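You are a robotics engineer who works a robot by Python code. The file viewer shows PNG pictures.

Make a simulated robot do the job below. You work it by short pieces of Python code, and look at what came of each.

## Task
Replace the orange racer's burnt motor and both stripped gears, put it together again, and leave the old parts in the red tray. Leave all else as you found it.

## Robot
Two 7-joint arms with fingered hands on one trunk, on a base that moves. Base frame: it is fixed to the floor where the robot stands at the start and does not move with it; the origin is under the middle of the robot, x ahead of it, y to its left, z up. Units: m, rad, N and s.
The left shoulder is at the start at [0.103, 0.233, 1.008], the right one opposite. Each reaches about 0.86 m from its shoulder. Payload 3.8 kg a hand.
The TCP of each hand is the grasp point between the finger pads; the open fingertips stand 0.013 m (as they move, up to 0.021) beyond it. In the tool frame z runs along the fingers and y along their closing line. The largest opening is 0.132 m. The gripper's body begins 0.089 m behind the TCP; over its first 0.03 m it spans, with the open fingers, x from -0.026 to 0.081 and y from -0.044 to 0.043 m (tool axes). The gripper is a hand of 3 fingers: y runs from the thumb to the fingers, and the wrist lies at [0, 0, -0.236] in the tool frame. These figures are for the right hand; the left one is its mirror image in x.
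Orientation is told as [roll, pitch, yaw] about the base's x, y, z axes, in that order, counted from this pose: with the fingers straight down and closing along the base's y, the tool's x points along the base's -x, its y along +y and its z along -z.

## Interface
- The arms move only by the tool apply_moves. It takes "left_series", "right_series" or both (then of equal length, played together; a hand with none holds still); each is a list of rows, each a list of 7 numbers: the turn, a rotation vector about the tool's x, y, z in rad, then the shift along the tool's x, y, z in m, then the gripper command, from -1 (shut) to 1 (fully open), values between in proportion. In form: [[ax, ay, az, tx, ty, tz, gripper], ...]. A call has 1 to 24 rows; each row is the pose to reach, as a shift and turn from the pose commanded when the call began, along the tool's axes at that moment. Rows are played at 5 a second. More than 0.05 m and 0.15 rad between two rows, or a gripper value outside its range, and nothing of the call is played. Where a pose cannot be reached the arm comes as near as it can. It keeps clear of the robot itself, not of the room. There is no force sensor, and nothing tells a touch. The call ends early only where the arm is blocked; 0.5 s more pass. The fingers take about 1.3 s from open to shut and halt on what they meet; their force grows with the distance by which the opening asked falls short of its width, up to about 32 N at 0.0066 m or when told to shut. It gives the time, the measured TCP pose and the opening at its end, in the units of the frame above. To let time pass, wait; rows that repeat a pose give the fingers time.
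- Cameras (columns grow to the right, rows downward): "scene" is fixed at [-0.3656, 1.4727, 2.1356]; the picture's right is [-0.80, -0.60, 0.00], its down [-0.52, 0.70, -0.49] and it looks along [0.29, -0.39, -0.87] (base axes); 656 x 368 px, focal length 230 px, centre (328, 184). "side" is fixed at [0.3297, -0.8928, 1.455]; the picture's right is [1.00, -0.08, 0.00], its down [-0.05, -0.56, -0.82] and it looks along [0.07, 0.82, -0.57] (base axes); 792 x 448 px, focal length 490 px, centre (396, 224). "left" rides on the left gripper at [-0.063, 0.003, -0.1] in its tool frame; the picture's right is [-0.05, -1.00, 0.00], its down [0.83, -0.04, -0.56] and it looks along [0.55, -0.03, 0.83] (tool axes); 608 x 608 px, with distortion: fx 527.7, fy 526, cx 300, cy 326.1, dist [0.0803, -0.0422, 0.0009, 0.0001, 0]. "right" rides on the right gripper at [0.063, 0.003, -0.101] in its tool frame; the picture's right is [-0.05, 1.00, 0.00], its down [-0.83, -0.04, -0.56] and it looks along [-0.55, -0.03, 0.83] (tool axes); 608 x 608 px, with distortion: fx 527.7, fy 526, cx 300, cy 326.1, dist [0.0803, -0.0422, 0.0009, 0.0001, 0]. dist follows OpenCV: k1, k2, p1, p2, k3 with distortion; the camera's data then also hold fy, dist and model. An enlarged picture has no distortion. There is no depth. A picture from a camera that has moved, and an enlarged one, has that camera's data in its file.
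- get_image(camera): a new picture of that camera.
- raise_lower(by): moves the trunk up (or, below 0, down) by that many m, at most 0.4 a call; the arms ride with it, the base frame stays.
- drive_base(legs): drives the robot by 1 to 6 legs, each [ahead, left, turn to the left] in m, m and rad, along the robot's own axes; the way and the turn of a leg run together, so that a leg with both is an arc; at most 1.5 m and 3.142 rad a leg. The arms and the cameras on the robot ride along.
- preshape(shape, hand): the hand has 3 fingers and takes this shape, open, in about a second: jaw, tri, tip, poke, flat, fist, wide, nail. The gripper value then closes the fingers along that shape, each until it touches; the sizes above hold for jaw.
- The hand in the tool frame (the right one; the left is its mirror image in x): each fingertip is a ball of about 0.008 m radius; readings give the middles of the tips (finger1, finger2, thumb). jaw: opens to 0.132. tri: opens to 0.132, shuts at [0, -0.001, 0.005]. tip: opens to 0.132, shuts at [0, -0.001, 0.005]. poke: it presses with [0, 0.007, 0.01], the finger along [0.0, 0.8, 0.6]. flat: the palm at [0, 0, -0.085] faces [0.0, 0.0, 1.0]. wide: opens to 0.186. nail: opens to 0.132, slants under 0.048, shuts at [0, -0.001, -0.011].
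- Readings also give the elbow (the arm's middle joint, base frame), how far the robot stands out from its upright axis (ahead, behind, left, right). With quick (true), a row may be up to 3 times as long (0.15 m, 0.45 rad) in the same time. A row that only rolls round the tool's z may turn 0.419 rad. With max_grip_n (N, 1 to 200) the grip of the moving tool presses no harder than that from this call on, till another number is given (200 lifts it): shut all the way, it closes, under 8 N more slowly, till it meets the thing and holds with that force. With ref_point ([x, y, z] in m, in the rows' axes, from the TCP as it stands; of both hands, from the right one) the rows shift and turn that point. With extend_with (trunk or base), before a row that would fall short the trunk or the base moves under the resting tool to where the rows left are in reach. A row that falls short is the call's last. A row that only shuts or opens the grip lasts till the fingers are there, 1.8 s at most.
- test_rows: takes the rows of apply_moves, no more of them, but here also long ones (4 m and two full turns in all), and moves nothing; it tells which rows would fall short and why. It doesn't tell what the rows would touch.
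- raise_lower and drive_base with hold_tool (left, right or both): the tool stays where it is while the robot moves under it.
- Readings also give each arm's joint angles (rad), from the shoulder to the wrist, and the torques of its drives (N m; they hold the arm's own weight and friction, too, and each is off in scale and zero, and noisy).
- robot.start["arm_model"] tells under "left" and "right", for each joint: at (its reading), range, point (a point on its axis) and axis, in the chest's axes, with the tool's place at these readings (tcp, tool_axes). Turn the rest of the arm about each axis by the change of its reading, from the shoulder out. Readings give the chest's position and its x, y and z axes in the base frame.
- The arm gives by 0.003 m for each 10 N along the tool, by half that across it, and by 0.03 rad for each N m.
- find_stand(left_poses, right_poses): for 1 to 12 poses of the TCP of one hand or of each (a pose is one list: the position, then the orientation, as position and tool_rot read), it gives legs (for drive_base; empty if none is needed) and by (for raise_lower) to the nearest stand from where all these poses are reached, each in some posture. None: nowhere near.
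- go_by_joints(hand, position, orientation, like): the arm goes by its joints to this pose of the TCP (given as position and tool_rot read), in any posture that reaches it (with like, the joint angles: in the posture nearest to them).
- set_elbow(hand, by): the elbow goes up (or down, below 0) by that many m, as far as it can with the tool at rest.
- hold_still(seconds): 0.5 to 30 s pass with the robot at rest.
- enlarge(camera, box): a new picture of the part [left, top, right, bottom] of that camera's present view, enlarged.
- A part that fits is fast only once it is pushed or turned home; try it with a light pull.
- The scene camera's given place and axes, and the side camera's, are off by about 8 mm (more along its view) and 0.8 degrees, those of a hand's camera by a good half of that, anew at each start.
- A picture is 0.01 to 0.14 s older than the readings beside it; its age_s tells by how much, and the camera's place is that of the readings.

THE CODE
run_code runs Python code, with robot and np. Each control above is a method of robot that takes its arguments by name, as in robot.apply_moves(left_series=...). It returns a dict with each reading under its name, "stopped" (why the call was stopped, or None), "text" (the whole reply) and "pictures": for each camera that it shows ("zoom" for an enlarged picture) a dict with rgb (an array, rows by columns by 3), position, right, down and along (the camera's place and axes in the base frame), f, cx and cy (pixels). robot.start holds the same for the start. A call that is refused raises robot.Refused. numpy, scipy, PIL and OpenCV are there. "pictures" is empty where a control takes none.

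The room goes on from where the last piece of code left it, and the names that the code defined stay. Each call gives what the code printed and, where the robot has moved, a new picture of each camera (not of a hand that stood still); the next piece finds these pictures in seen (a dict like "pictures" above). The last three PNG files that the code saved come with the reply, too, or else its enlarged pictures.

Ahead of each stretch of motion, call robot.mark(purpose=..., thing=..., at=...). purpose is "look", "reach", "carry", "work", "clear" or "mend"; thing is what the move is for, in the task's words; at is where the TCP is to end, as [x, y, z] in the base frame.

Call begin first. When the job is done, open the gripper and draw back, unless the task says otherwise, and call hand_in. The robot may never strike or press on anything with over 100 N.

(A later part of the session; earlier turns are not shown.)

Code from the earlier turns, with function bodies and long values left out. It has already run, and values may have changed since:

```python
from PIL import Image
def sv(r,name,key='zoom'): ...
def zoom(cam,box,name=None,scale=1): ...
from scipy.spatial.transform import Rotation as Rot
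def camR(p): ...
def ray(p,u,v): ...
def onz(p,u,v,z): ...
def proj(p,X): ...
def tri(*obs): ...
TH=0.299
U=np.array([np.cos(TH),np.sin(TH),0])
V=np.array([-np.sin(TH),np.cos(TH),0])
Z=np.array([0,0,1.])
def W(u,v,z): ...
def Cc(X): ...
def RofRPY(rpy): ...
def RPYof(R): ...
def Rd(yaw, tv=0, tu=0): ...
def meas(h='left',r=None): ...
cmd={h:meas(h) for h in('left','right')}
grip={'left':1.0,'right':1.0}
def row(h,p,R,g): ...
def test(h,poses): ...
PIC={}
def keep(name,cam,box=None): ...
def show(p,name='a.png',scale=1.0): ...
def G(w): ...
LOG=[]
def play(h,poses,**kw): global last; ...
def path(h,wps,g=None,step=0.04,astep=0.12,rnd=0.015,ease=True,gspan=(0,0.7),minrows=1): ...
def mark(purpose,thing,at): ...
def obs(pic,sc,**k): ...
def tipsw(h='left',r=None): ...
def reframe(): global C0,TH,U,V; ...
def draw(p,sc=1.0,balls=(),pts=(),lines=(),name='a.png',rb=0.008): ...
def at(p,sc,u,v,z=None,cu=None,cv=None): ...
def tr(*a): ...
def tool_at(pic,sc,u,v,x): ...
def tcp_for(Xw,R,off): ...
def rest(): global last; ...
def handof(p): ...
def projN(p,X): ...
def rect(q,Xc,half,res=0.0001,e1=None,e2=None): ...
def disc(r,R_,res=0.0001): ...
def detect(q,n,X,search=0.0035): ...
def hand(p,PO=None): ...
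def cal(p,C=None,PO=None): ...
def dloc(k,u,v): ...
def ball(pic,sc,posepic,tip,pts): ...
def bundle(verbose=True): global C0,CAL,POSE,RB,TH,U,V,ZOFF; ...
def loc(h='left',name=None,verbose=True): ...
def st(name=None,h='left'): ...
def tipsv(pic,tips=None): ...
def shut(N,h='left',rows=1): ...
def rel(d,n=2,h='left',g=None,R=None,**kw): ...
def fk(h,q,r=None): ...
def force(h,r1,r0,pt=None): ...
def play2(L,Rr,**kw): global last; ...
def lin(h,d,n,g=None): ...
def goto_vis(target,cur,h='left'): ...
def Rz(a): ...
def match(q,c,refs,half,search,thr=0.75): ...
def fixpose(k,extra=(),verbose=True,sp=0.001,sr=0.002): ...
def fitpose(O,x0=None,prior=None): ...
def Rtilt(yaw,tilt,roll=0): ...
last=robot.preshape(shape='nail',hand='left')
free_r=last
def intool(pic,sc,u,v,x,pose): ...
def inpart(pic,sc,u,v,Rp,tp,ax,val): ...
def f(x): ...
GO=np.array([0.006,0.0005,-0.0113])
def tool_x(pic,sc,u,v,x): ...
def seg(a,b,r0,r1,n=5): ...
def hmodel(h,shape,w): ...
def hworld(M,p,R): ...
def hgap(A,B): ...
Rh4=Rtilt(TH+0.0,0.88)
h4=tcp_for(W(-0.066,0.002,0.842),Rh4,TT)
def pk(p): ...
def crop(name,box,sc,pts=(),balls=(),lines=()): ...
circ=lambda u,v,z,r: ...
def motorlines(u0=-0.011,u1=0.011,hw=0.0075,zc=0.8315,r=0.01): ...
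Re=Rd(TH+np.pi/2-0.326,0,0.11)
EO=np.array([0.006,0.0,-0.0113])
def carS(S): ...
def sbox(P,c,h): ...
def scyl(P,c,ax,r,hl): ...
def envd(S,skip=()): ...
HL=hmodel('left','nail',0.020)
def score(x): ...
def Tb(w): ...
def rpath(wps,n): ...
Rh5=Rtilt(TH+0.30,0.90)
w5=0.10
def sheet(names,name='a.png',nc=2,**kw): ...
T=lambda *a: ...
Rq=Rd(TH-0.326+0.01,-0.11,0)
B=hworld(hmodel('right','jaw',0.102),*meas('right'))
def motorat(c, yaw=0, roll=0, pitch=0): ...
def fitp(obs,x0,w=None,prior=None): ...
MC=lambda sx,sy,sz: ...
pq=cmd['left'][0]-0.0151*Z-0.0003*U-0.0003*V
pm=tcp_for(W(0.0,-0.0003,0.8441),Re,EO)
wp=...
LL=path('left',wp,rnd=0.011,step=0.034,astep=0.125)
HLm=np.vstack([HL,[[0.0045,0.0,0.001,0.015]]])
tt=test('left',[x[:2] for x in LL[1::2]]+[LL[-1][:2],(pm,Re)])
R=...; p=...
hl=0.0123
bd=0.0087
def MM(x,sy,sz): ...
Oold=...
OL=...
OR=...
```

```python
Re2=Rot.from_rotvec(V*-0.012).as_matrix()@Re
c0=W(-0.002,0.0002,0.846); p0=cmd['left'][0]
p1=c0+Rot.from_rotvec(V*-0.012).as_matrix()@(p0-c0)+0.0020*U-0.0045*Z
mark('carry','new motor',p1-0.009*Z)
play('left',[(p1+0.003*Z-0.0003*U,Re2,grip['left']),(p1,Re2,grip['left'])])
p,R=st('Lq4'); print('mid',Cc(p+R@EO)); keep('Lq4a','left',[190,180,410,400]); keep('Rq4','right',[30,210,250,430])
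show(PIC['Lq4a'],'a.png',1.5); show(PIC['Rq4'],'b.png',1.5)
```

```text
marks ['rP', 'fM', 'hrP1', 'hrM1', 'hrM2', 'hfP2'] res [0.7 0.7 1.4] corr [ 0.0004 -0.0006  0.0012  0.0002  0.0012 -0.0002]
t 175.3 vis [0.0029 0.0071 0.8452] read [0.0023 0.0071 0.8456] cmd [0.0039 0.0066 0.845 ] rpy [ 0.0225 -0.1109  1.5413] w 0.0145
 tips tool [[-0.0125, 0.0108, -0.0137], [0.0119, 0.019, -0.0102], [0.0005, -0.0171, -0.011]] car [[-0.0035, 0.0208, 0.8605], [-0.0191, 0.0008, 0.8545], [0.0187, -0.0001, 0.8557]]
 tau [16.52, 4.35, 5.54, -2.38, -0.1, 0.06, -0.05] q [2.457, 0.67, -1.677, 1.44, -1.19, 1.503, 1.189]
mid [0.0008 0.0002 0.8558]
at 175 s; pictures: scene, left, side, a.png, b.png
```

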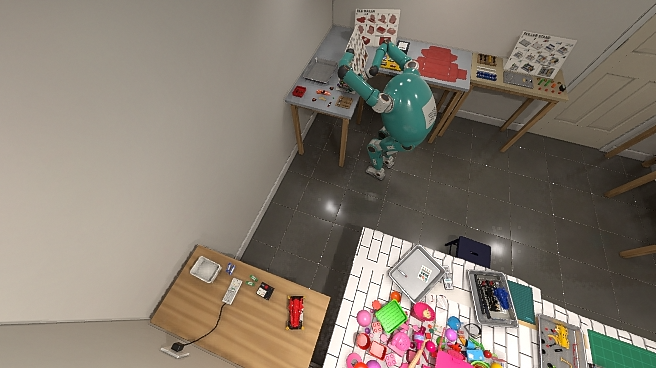

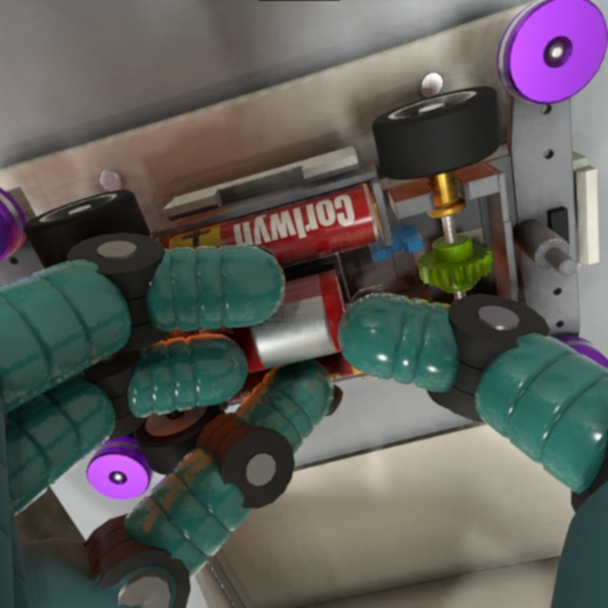

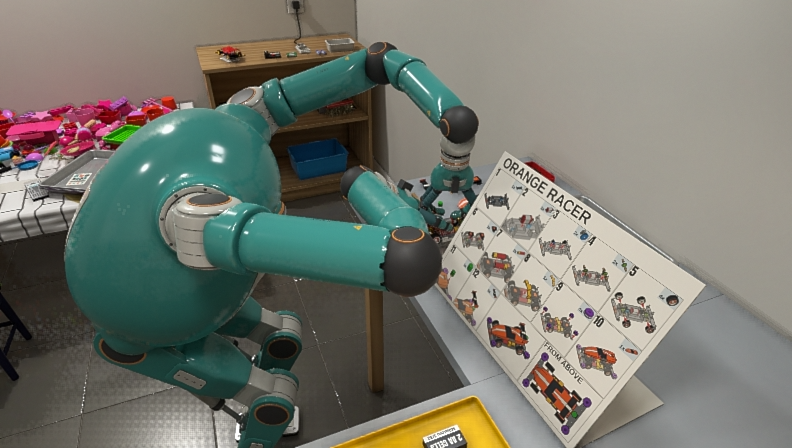

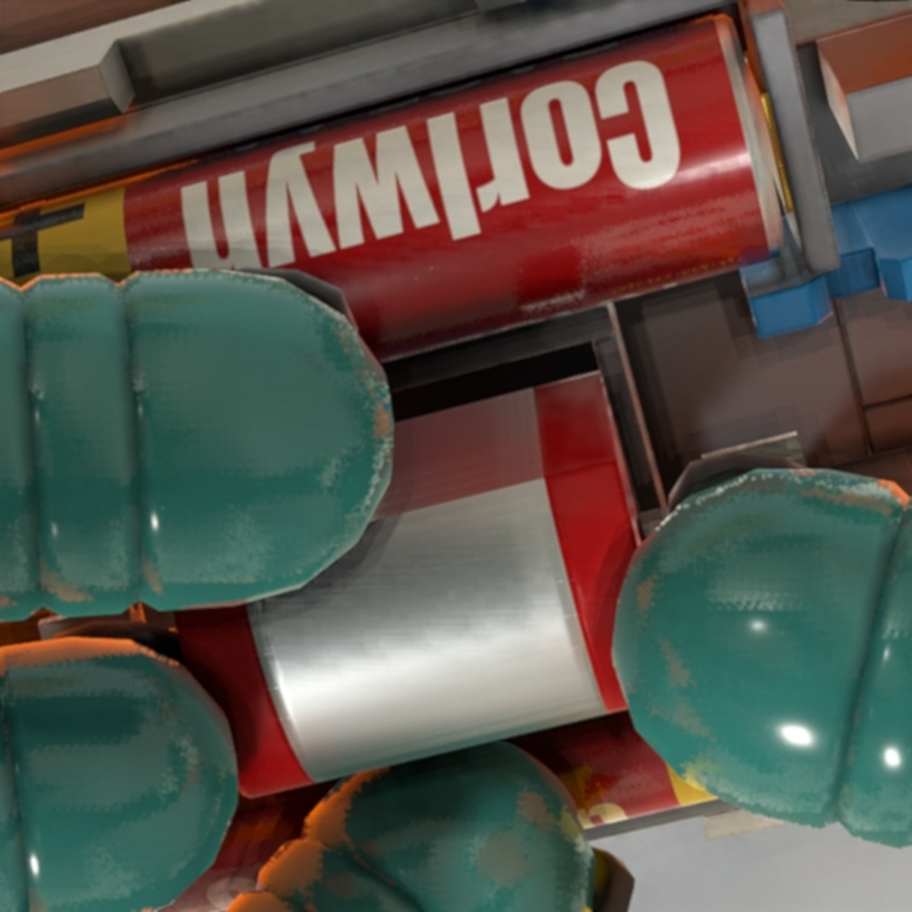

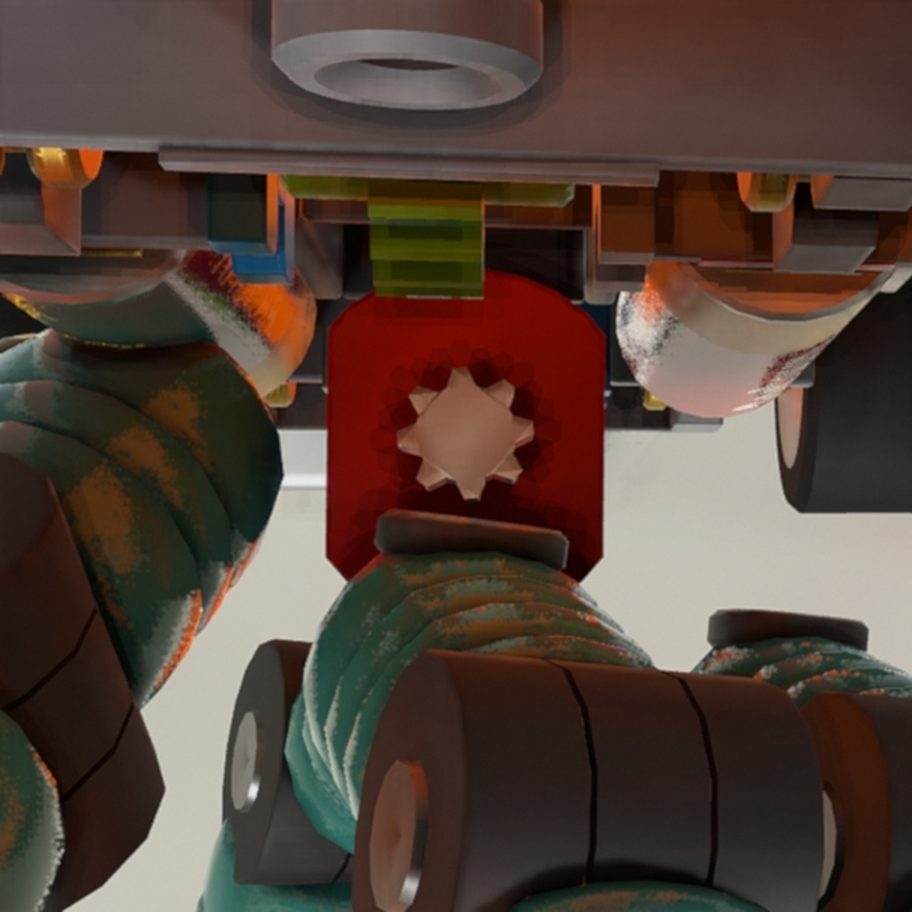

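```python
p2=p1-0.0004*U-0.0008*V
mark('carry','new motor',p2-0.009*Z)
play('left',[(p2-d*Z,Re2,grip['left']) for d in (0.002,0.0045,0.007,0.0092)])
freeL=[l for l in LOG if abs(l['t']-175.3)<0.1][-1]
p,R=st('Lq5'); print('mid',Cc(p+R@EO),force('left',last,freeL)); keep('Lq5a','left',[190,180,410,400]); keep('Rq5','right',[30,210,250,430])
show(PIC['Lq5a'],'a.png',1.5); show(PIC['Rq5'],'b.png',1.5)
```

```text
marks ['rP', 'fM', 'hrP1', 'hrM1', 'hrM2'] res [0.5 0.8 1.2] corr [ 0.     -0.0007  0.0012  0.0001  0.0007 -0.0004]
t 176.4 vis [0.0024 0.0059 0.8374] read [0.0032 0.0058 0.837 ] cmd [0.0035 0.0058 0.8358] rpy [ 0.0229 -0.1118  1.5411] w 0.0143
 tips tool [[-0.0125, 0.0108, -0.0137], [0.0119, 0.019, -0.0102], [0.0005, -0.0171, -0.011]] car [[-0.004, 0.0196, 0.8526], [-0.0195, -0.0003, 0.8466], [0.0183, -0.0013, 0.8479]]
 tau [14.75, 3.75, 4.7, -2.16, -0.09, -0.24, -0.02] q [2.445, 0.665, -1.681, 1.442, -1.199, 1.489, 1.196]
mid [ 0.0003 -0.001   0.8479] [ 0.1 -0.8 -3.8]
at 176 s; pictures: scene, left, side, a.png, b.png
```

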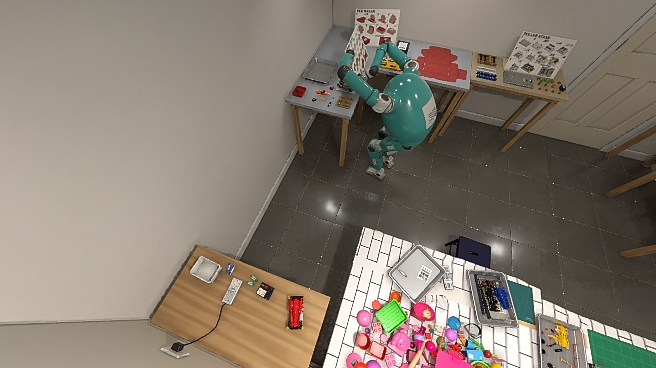

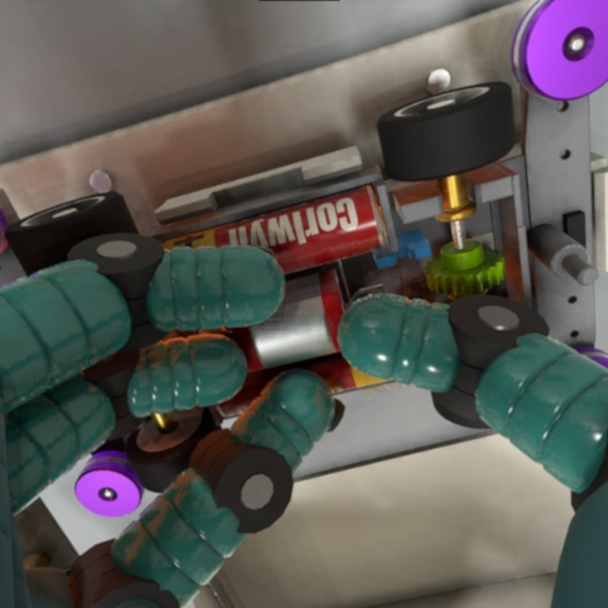

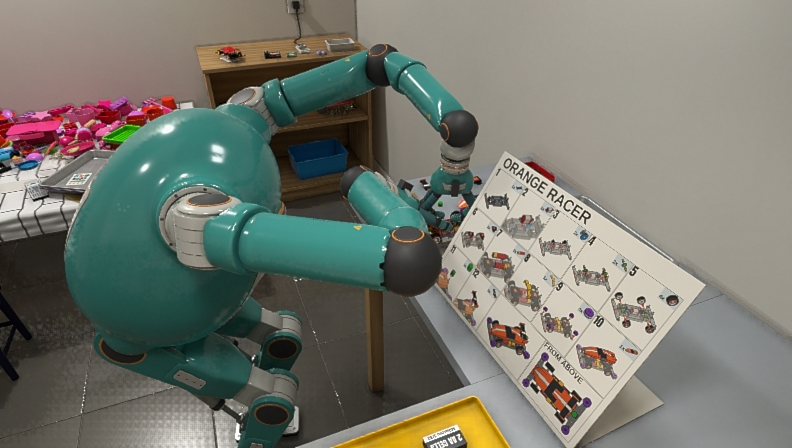

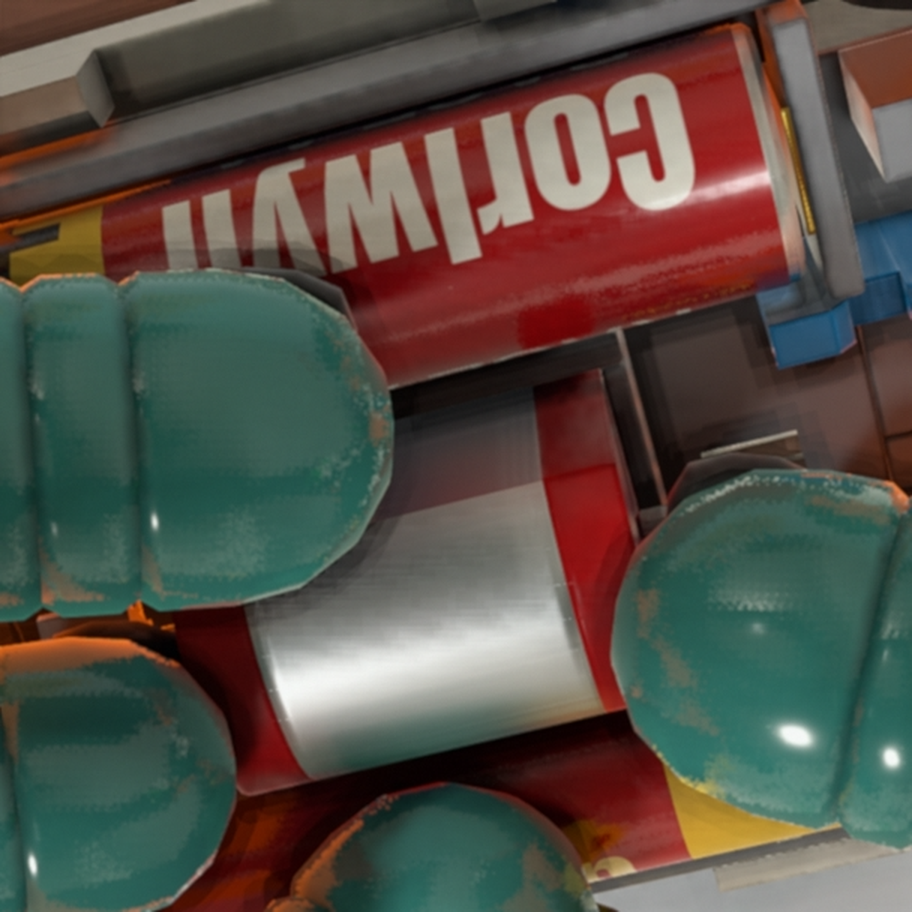

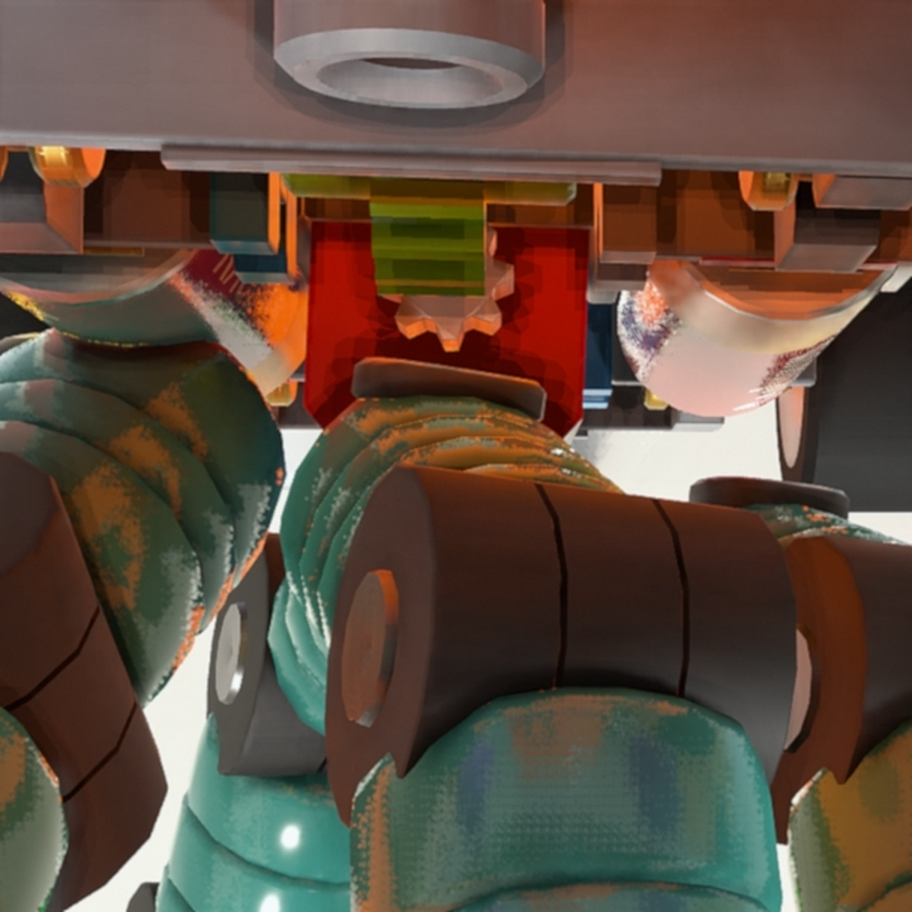

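```python
p3=cmd['left'][0]
mark('work','new motor',p3-0.002*Z)
play('left',[(p3-d*Z,Re2,grip['left']) for d in (0.002,0.004,0.0055)],max_grip_n=20)
p,R=st('Lq6'); print('mid',Cc(p+R@EO),force('left',last,freeL)); keep('Lq6a','left',[190,180,410,400]); keep('Rq6','right',[30,210,250,430])
show(PIC['Lq6a'],'a.png',1.5); show(PIC['Rq6'],'b.png',1.5)
```

```text
marks ['rP', 'fM', 'hrP1', 'hrM1', 'hrM2'] res [0.6 0.7 0.7] corr [-0.0003 -0.0016  0.0002 -0.0014  0.0007  0.0001]
t 177.4 vis [0.0029 0.0062 0.8354] read [0.004  0.0062 0.8348] cmd [0.0035 0.0058 0.8303] rpy [ 0.0212 -0.1082  1.5433] w 0.0152
 tips tool [[-0.0118, 0.0113, -0.0132], [0.012, 0.0202, -0.0103], [-0.0003, -0.0168, -0.0116]] car [[-0.0042, 0.0195, 0.85], [-0.0202, 0.0002, 0.8448], [0.0187, -0.0002, 0.8466]]
 tau [12.03, 2.04, 3.94, -1.51, 0.08, -1.05, -0.08] q [2.44, 0.665, -1.681, 1.443, -1.203, 1.484, 1.197]
mid [ 0.0008 -0.0007  0.846 ] [ -0.4  -3.6 -10. ]
at 177 s; pictures: scene, side, a.png, b.png
```

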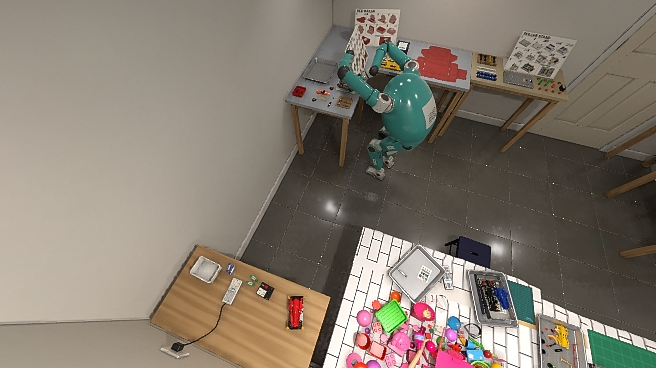

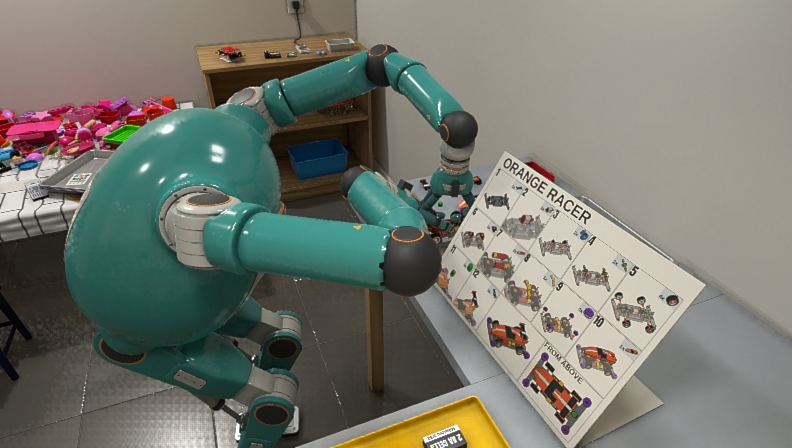

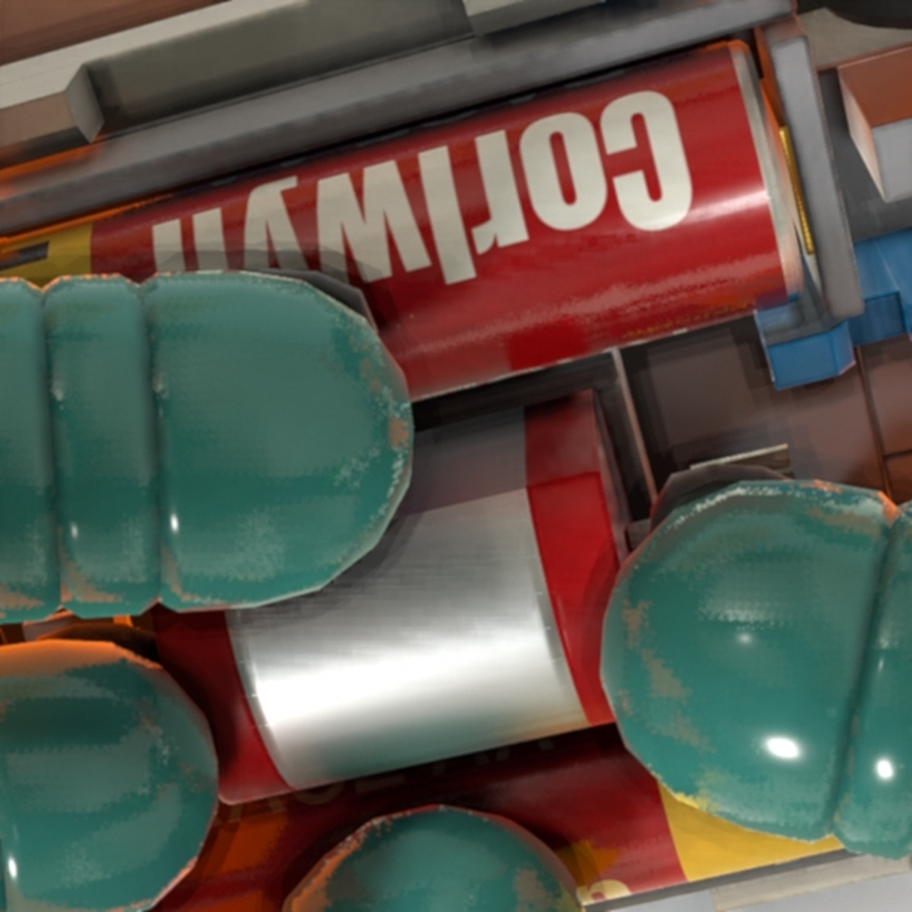

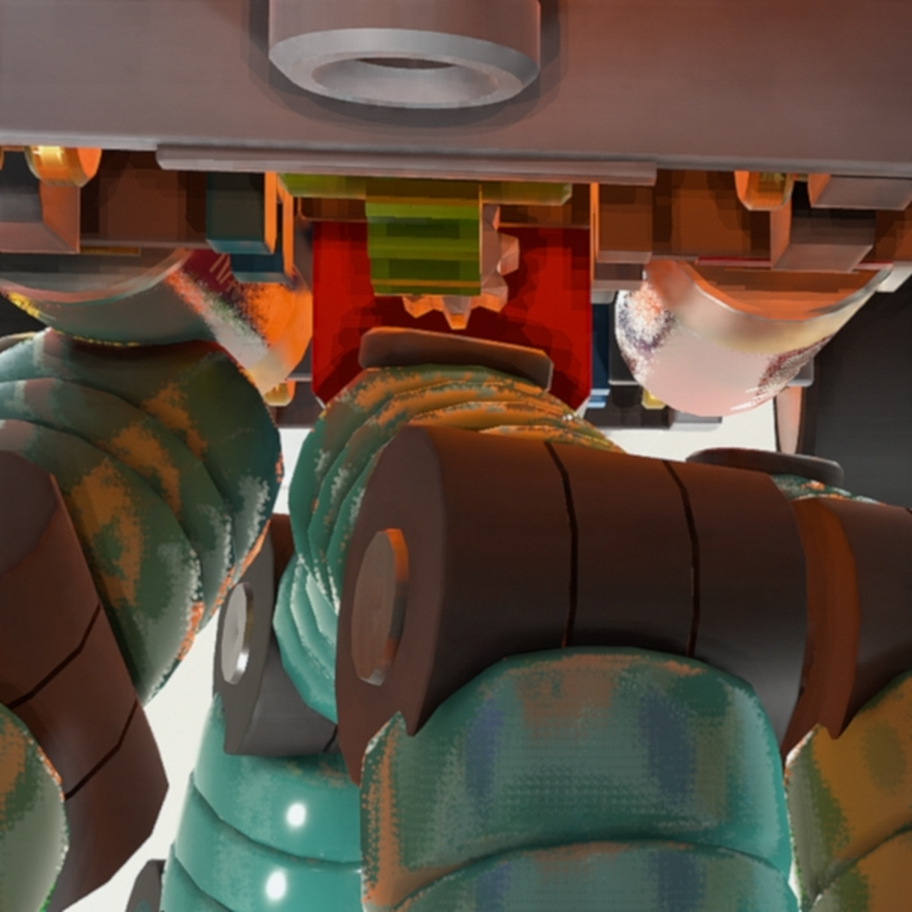

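```python
print('pinion',at('Rq6',1.5,458,262,cu=-0.0225),'corners',at('Rq6',1.5,312,393,cu=-0.0123),at('Rq6',1.5,591,396,cu=-0.0123))
p4=cmd['left'][0]
mark('work','new motor',p4+0.005*Z)
play('left',[(p4+d*Z,Re2,grip['left']) for d in (0.003,0.006,0.0078)])
p,R=st('Lq7'); print('mid',Cc(p+R@EO),force('left',last,freeL)); keep('Lq7a','left',[190,180,410,400]); keep('Rq7','right',[30,210,250,430])
Image.fromarray(np.hstack([PIC['Rq6']['rgb'],PIC['Rq7']['rgb']])).save('a.png')
```

```text
pinion [-0.0225 -0.0006  0.8333] corners [-0.0123 -0.0086  0.839 ] [-0.0123  0.0063  0.839 ]
 marks ['rP', 'fM', 'hrP1', 'hrM1', 'hrM2'] res [0.6 0.6 0.8] corr [-0.0002 -0.0006  0.0002  0.0003  0.0008 -0.    ]
t 178.5 vis [0.0025 0.0062 0.8367] read [0.0033 0.0058 0.8381] cmd [0.0035 0.0058 0.8381] rpy [ 0.0241 -0.1109  1.5409] w 0.0139
 tips tool [[-0.012, 0.0109, -0.0115], [0.012, 0.0189, -0.0089], [-0.0003, -0.0171, -0.0108]] car [[-0.0041, 0.0197, 0.8497], [-0.0194, 0.0, 0.8447], [0.0186, -0.0002, 0.8471]]
 tau [18.89, 4.47, 7.27, -2.82, -0.16, -0.28, -0.09] q [2.443, 0.665, -1.681, 1.442, -1.201, 1.491, 1.196]
mid [ 0.0004 -0.0007  0.8473] [ 0.2 -1.9  4.1]
at 178 s; pictures: scene, side, a.png
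```

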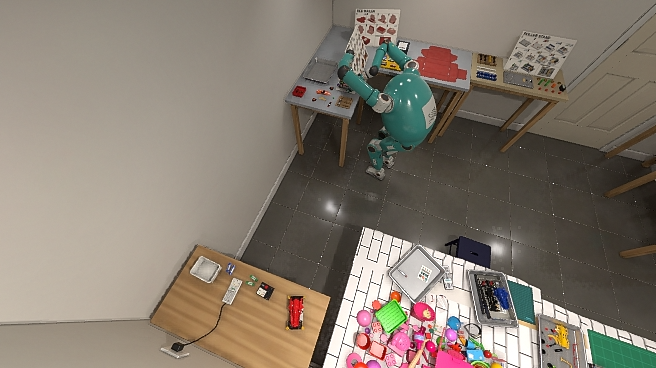

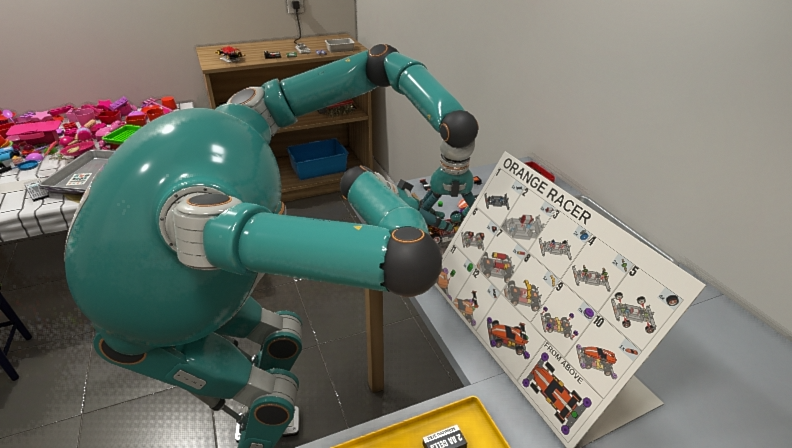

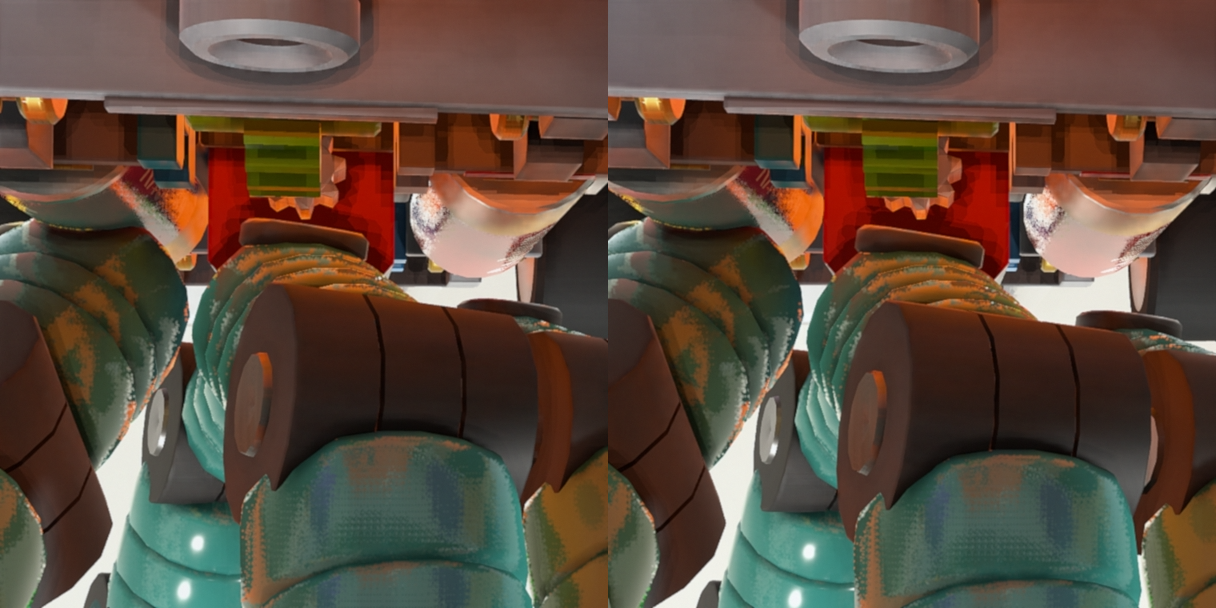

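```python
T=lambda *a: tr(*[(k,1,u,v) for k,u,v in a])
print('R stub -v end',T(('Lq1',378,82),('Lq2',381,87),('L0_gears',1124-608,249),('Lk5r',1001-608,399)),'R stub +v',T(('Lq1',291,106),('Lq2',284,111),('L0_gears',977-608,289),('Lw6r',985-608,943-608),('Lw7r',365,281)))
print('F stub -v end',T(('Lq1',201,134),('Lq2',187,144),('L0_gears',820-608,338),('Lw6r',854-608,940-608),('Lw7r',268,280),('Lk5r',804-608,442)))
p5=cmd['left'][0]-0.0016*Z
mark('clear','new motor',p5+0.035*Z)
play('left',[(p5,Re2,G(0.025))]*2)
keep('Lq8a','left',[190,180,410,400])
Rg3=Rd(TH-0.40,-0.23,0.04)
pgr=tcp_for(W(-0.0005,0.1742,0.7968+0.0128),Rg3,GO)
wp=[(p5+0.036*Z,Re),(W(0.045,0.05,0.882),Rd(TH+0.75,-0.06,0.08)),(W(0.045,0.15,0.868),Rd(TH-0.1,-0.18,0.05)),(pgr+0.035*Z+0.012*U,Rg3),(pgr+0.015*Z,Rg3)]
LL=path('left',wp,g=G(0.0145),gspan=(0.3,0.8),rnd=0.012,step=0.036,astep=0.13)
HG=hmodel('left','nail',0.0145)
gaps=[hgap(hworld(hmodel('left','nail',(x[2]+1)*0.066),*x[:2]),B)[0] for x in LL+[(pgr,Rg3,G(0.0145))]]; print(len(LL),gaps)
tt=test('left',[x[:2] for x in LL[1::2]]+[LL[-1][:2],(pgr,Rg3)]); print(tt[:100])
show(PIC['Lq8a'],'a.png',1.2)
```

```text
R stub -v end (array([-0.0008,  0.1645,  0.7975]), [0.001, 0.0009, 0.0004, 0.0002]) R stub +v (array([-0.0004,  0.1835,  0.7969]), [0.0009, 0.0013, 0.0007, 0.0003, 0.0004])
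F stub -v end (array([-0.0008,  0.204 ,  0.7974]), [0.0012, 0.0012, 0.001, 0.0006, 0.0005, 0.0006])
19 [0.01, 0.0096, 0.0103, 0.0239, 0.0391, 0.0499, 0.0491, 0.0451, 0.0455, 0.0508, 0.0559, 0.063, 0.0626, 0.0563, 0.039, 0.0243, 0.0128, 0.0058, 0.0043, 0.0076]
every row is in reach
left fingertips at the last pose, as now bent (base frame): [[0.494, 0.179, 0.
at 179 s; pictures: scene, left, side, a.png
```

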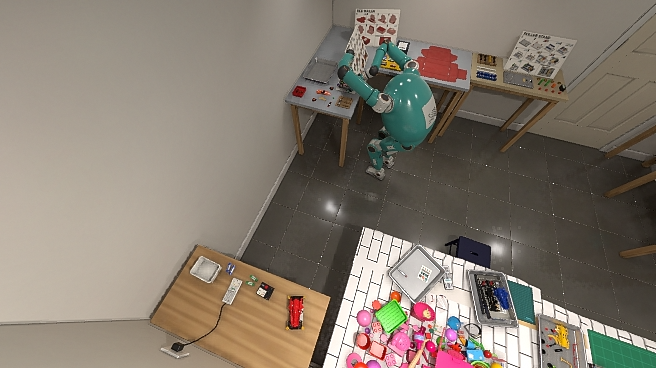

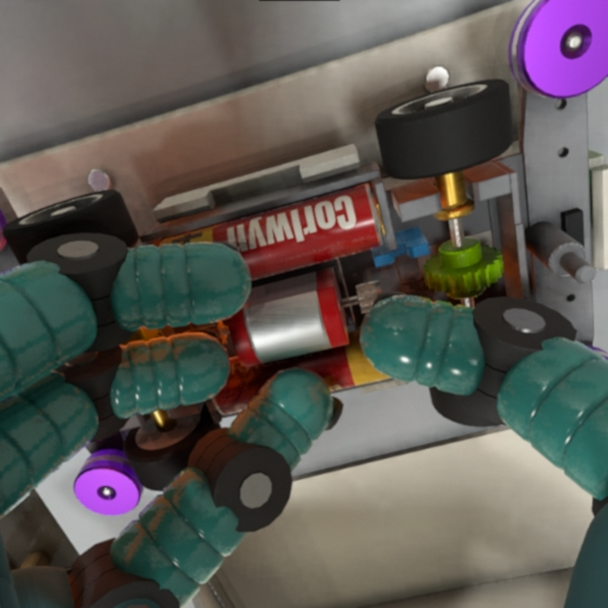

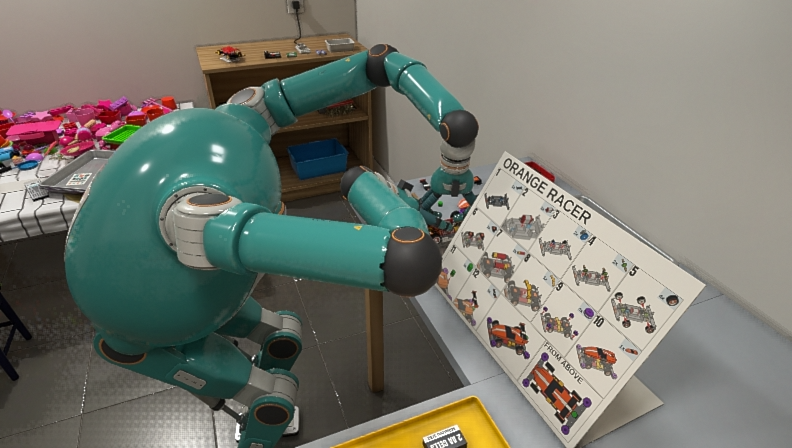

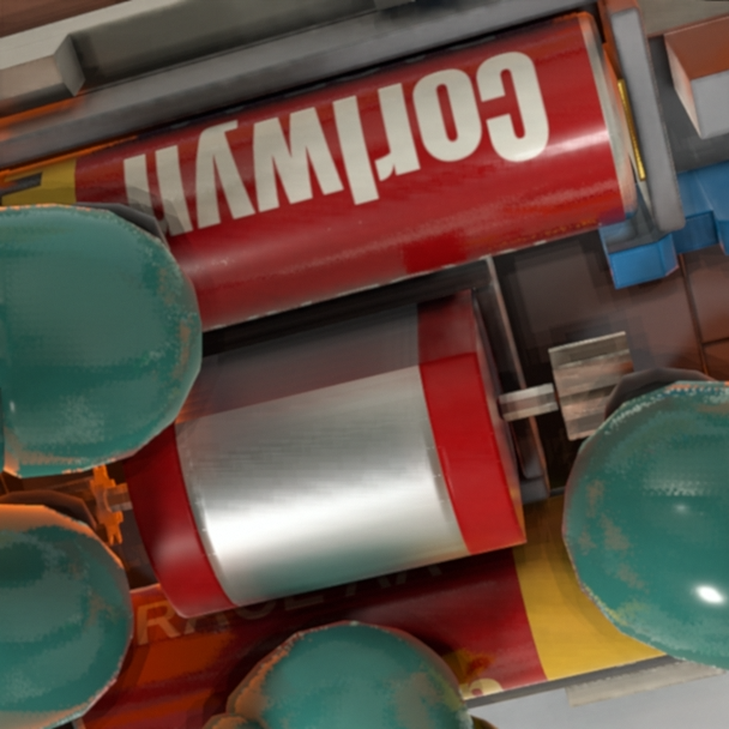

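```python
t0=Cc(cmd['right'][0]+cmd['right'][1]@Tb(w5)); print(t0)
wps=[(t0,Rh5,w5),((-0.007,-0.021,0.856),Rh5,w5),((-0.035,-0.014,0.858),Rtilt(TH+0.12,0.86),0.08),((-0.0665,0.0015,0.853),Rh4,0.057),((-0.066,0.0015,0.8445),Rh4,0.056)]
RR=[(cmd['right'][0],cmd['right'][1],grip['right'])]*2+rpath(wps,12)
RR+=[(h4-0.002*Z-0.0005*V,Rh4,G(0.056)),(h4-0.006*Z-0.0005*V,Rh4,G(0.056)),(h4-0.009*Z-0.0005*V,Rh4,G(0.056))]
out=[]
for i in range(len(LL)):
    a=LL[i]; b=RR[min(i,len(RR)-1)]; S=hworld(hmodel('right','jaw',(b[2]+1)*0.066+0.003),b[0],b[1]); D=envd(S); k=min(D,key=lambda k:D[k].min())
    out.append((hgap(hworld(hmodel('left','nail',(a[2]+1)*0.066),a[0],a[1]),S)[0],round(D[k].min(),4),k))
print(out)
tt=test('right',[x[:2] for x in RR]); print(tt[:150])
if tt.startswith('every') and min(o[0] for o in out)>0.007:
    mark('reach','new rear gear',pgr)
    play2(LL,RR)
    pr,Rr_=meas('right'); print('right thumb',Cc(pr+Rr_@np.array(last['right_fingertips'][2])),force('right',last,free_r))
    keep('Lr1','left'); keep('Lr1a','left',[200,170,420,390]); p,R=hand('Lr1'); print(Cc(p+R@GO),Cc(meas('left')[0]),Cc(cmd['left'][0]),last['left_fingertips'])
    def gearat(c,s=1):
        u,v,z=c; return [circ(u,v+s*0.0067,z,0.0082),circ(u,v+s*0.0042,z,0.0082),circ(u,v-s*0.0067,z,0.0056),[W(u,v-0.0097,z),W(u,v+0.0097,z)]]
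    draw('Lr1a',1.5,lines=gearat((-0.0008,0.174,0.7971)),name='a.png')
    keep('Rr1','right',[100,220,380,500]); show(PIC['Rr1'],'b.png',1.2)
```

```text
[-0.004  -0.0195  0.833 ]
[(0.0119, np.float64(-0.0111), 'cell-1'), (0.0091, np.float64(-0.0111), 'cell-1'), (0.0119, np.float64(-0.0087), 'cell-1'), (0.0251, np.float64(-0.0012), 'cell-1'), (0.0397, np.float64(0.0081), 'cell-1'), (0.0389, np.float64(0.0111), 'motor'), (0.038, np.float64(0.0124), 'cell-1'), (0.0379, np.float64(0.012), 'wheel-1-1'), (0.047, np.float64(0.0119), 'wheel-1-1'), (0.0618, np.float64(0.0109), 'spur-1'), (0.0756, np.float64(0.0119), 'wall-1'), (0.0893, np.float64(0.0127), 'socket'), (0.0882, np.float64(0.007), 'socket'), (0.0832, np.float64(0.0044), 'socket'), (0.0667, np.float64(-0.0003), 'socket'), (0.0541, np.float64(-0.0038), 'socket'), (0.0447, np.float64(-0.0054), 'socket'), (0.0381, np.float64(-0.0054), 'socket'), (0.0362, np.float64(-0.0054), 'socket')]
every row is in reach
right fingertips at the last pose, as now bent (base frame): [[0.43, 0.069, 0.823], [0.445, 0.074, 0.842], [0.47, -0.04, 0.834]]
right thumb [-0.0624  0.0024  0.8414] [ -4.6  -1.1 -11. ]
[-0.0004  0.1731  0.8232] [0.0067 0.1713 0.814 ] [0.0073 0.1718 0.8147] [[-0.0121, 0.015, -0.0109], [0.0115, 0.0156, -0.0114], [-0.0005, -0.0159, -0.0117]]
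at 184 s; pictures: scene, right, left, side, a.png, b.png
```

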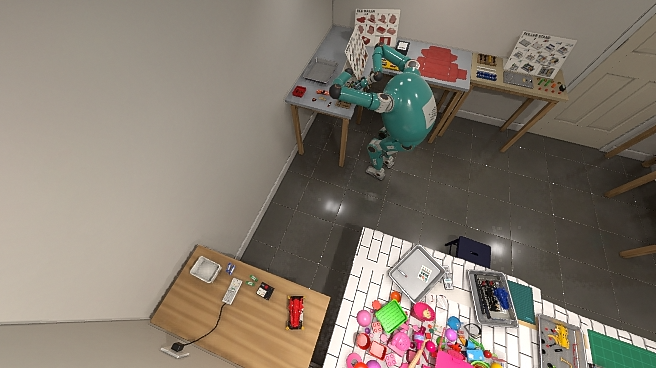

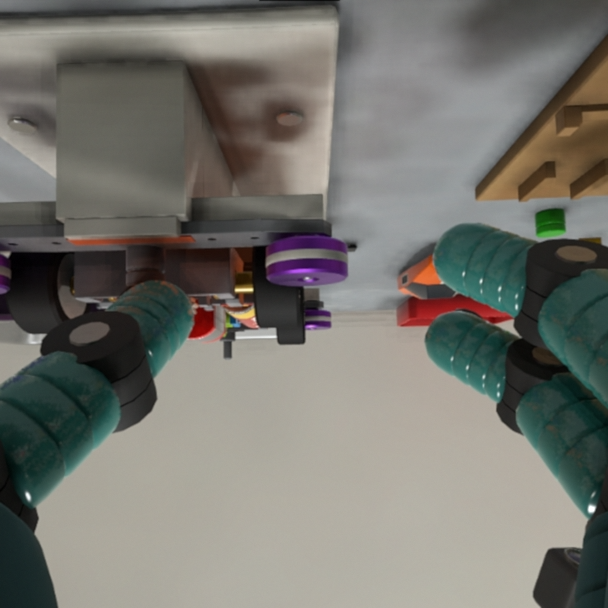

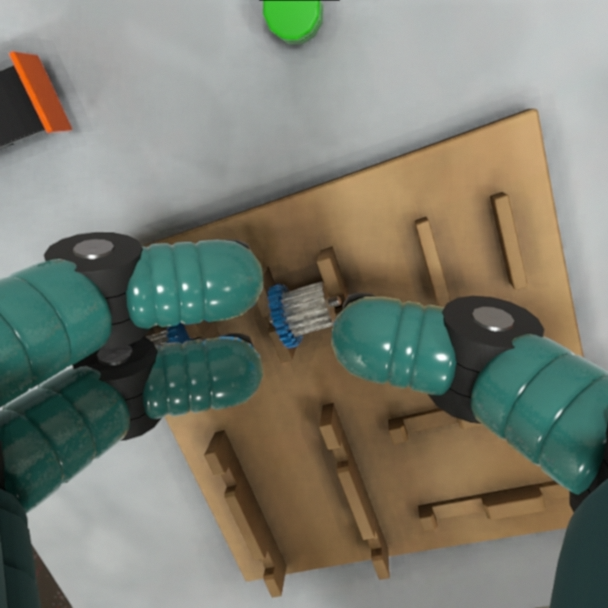

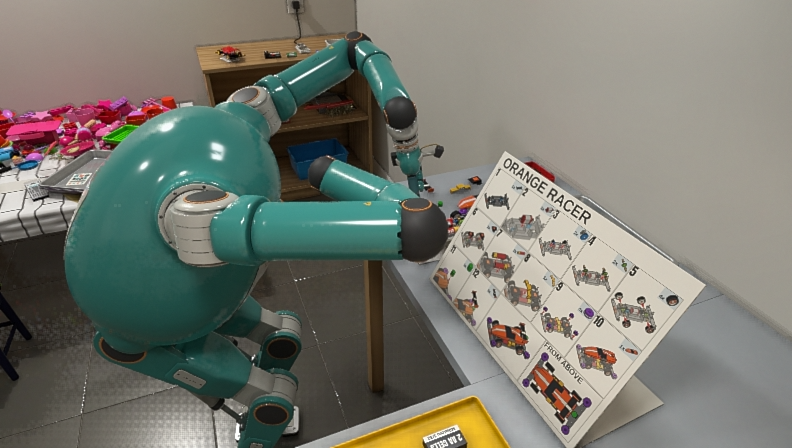

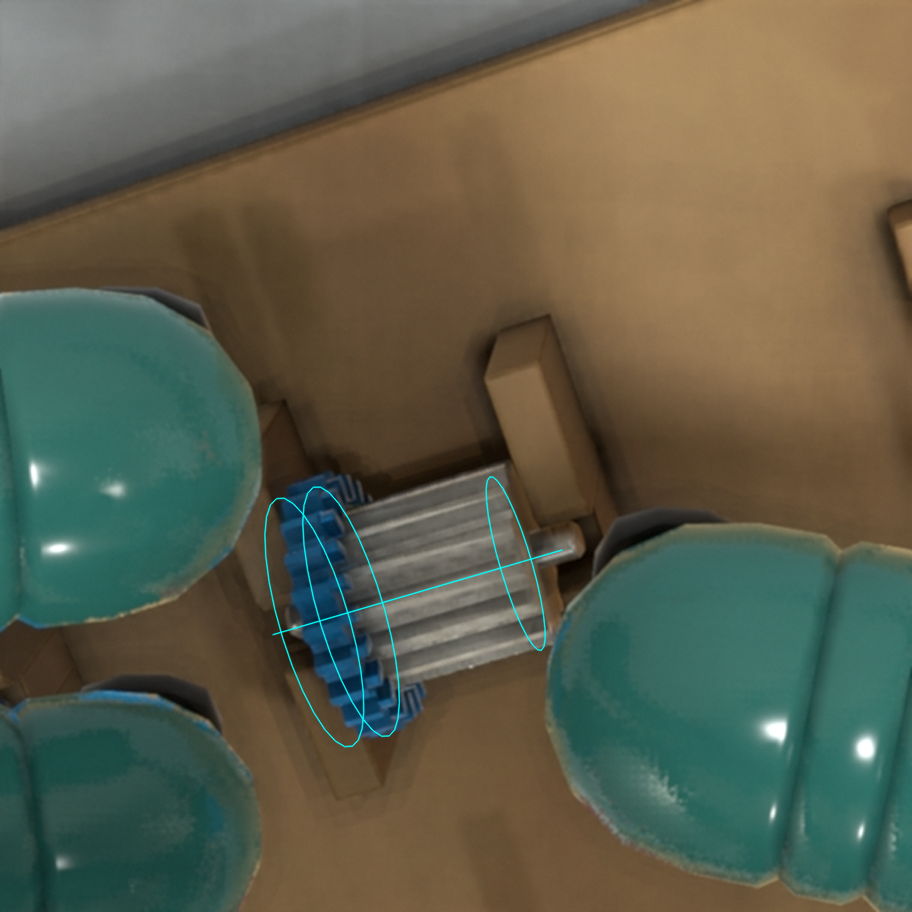

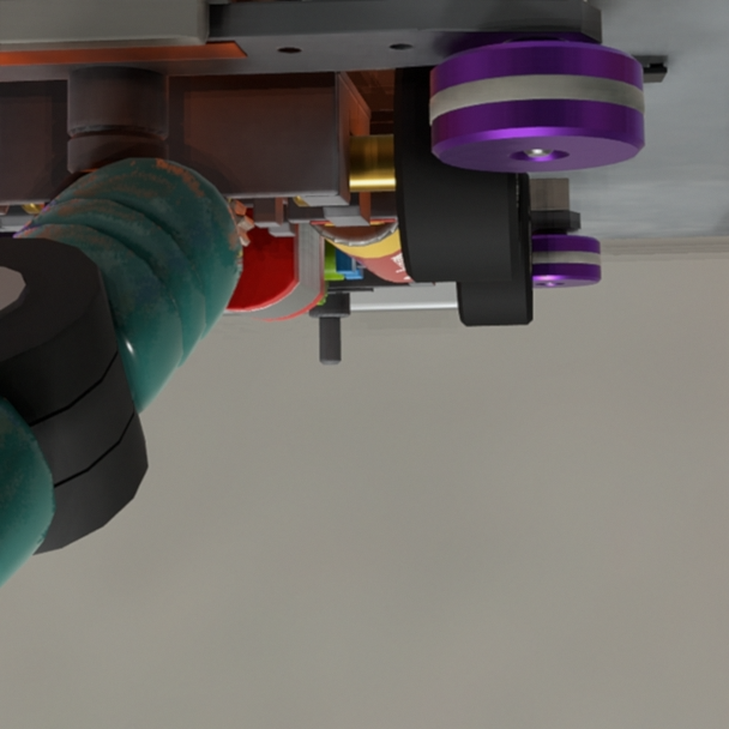

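```python
pgr=cmd['left'][0]-0.0137*Z+0.0003*U-0.0003*V
mark('reach','new rear gear',pgr)
play('left',path('left',[(pgr,Rg3)],step=0.007,minrows=3)+[(pgr,Rg3,G(0.008)),(pgr,Rg3,G(0.003)),(pgr,Rg3,G(0.003))],max_grip_n=10)
keep('Lr2','left'); keep('Lr2a','left',[200,220,420,440]); p,R=hand('Lr2'); print(Cc(p+R@GO),last['left_grip_width'],last['left_fingertips'])
Image.fromarray(np.hstack([PIC['Lh10a']['rgb'],PIC['Lr2a']['rgb']])).save('a.png')
keep('Sr2','side',[390,160,450,210]); show(PIC['Sr2'],'b.png',1.3)
```

```text
[0.     0.1747 0.8111] 0.0034 [[-0.0121, 0.0098, -0.0113], [0.011, 0.0113, -0.0087], [-0.0002, -0.0097, -0.0119]]
at 186 s; pictures: scene, left, side, a.png, b.png
```

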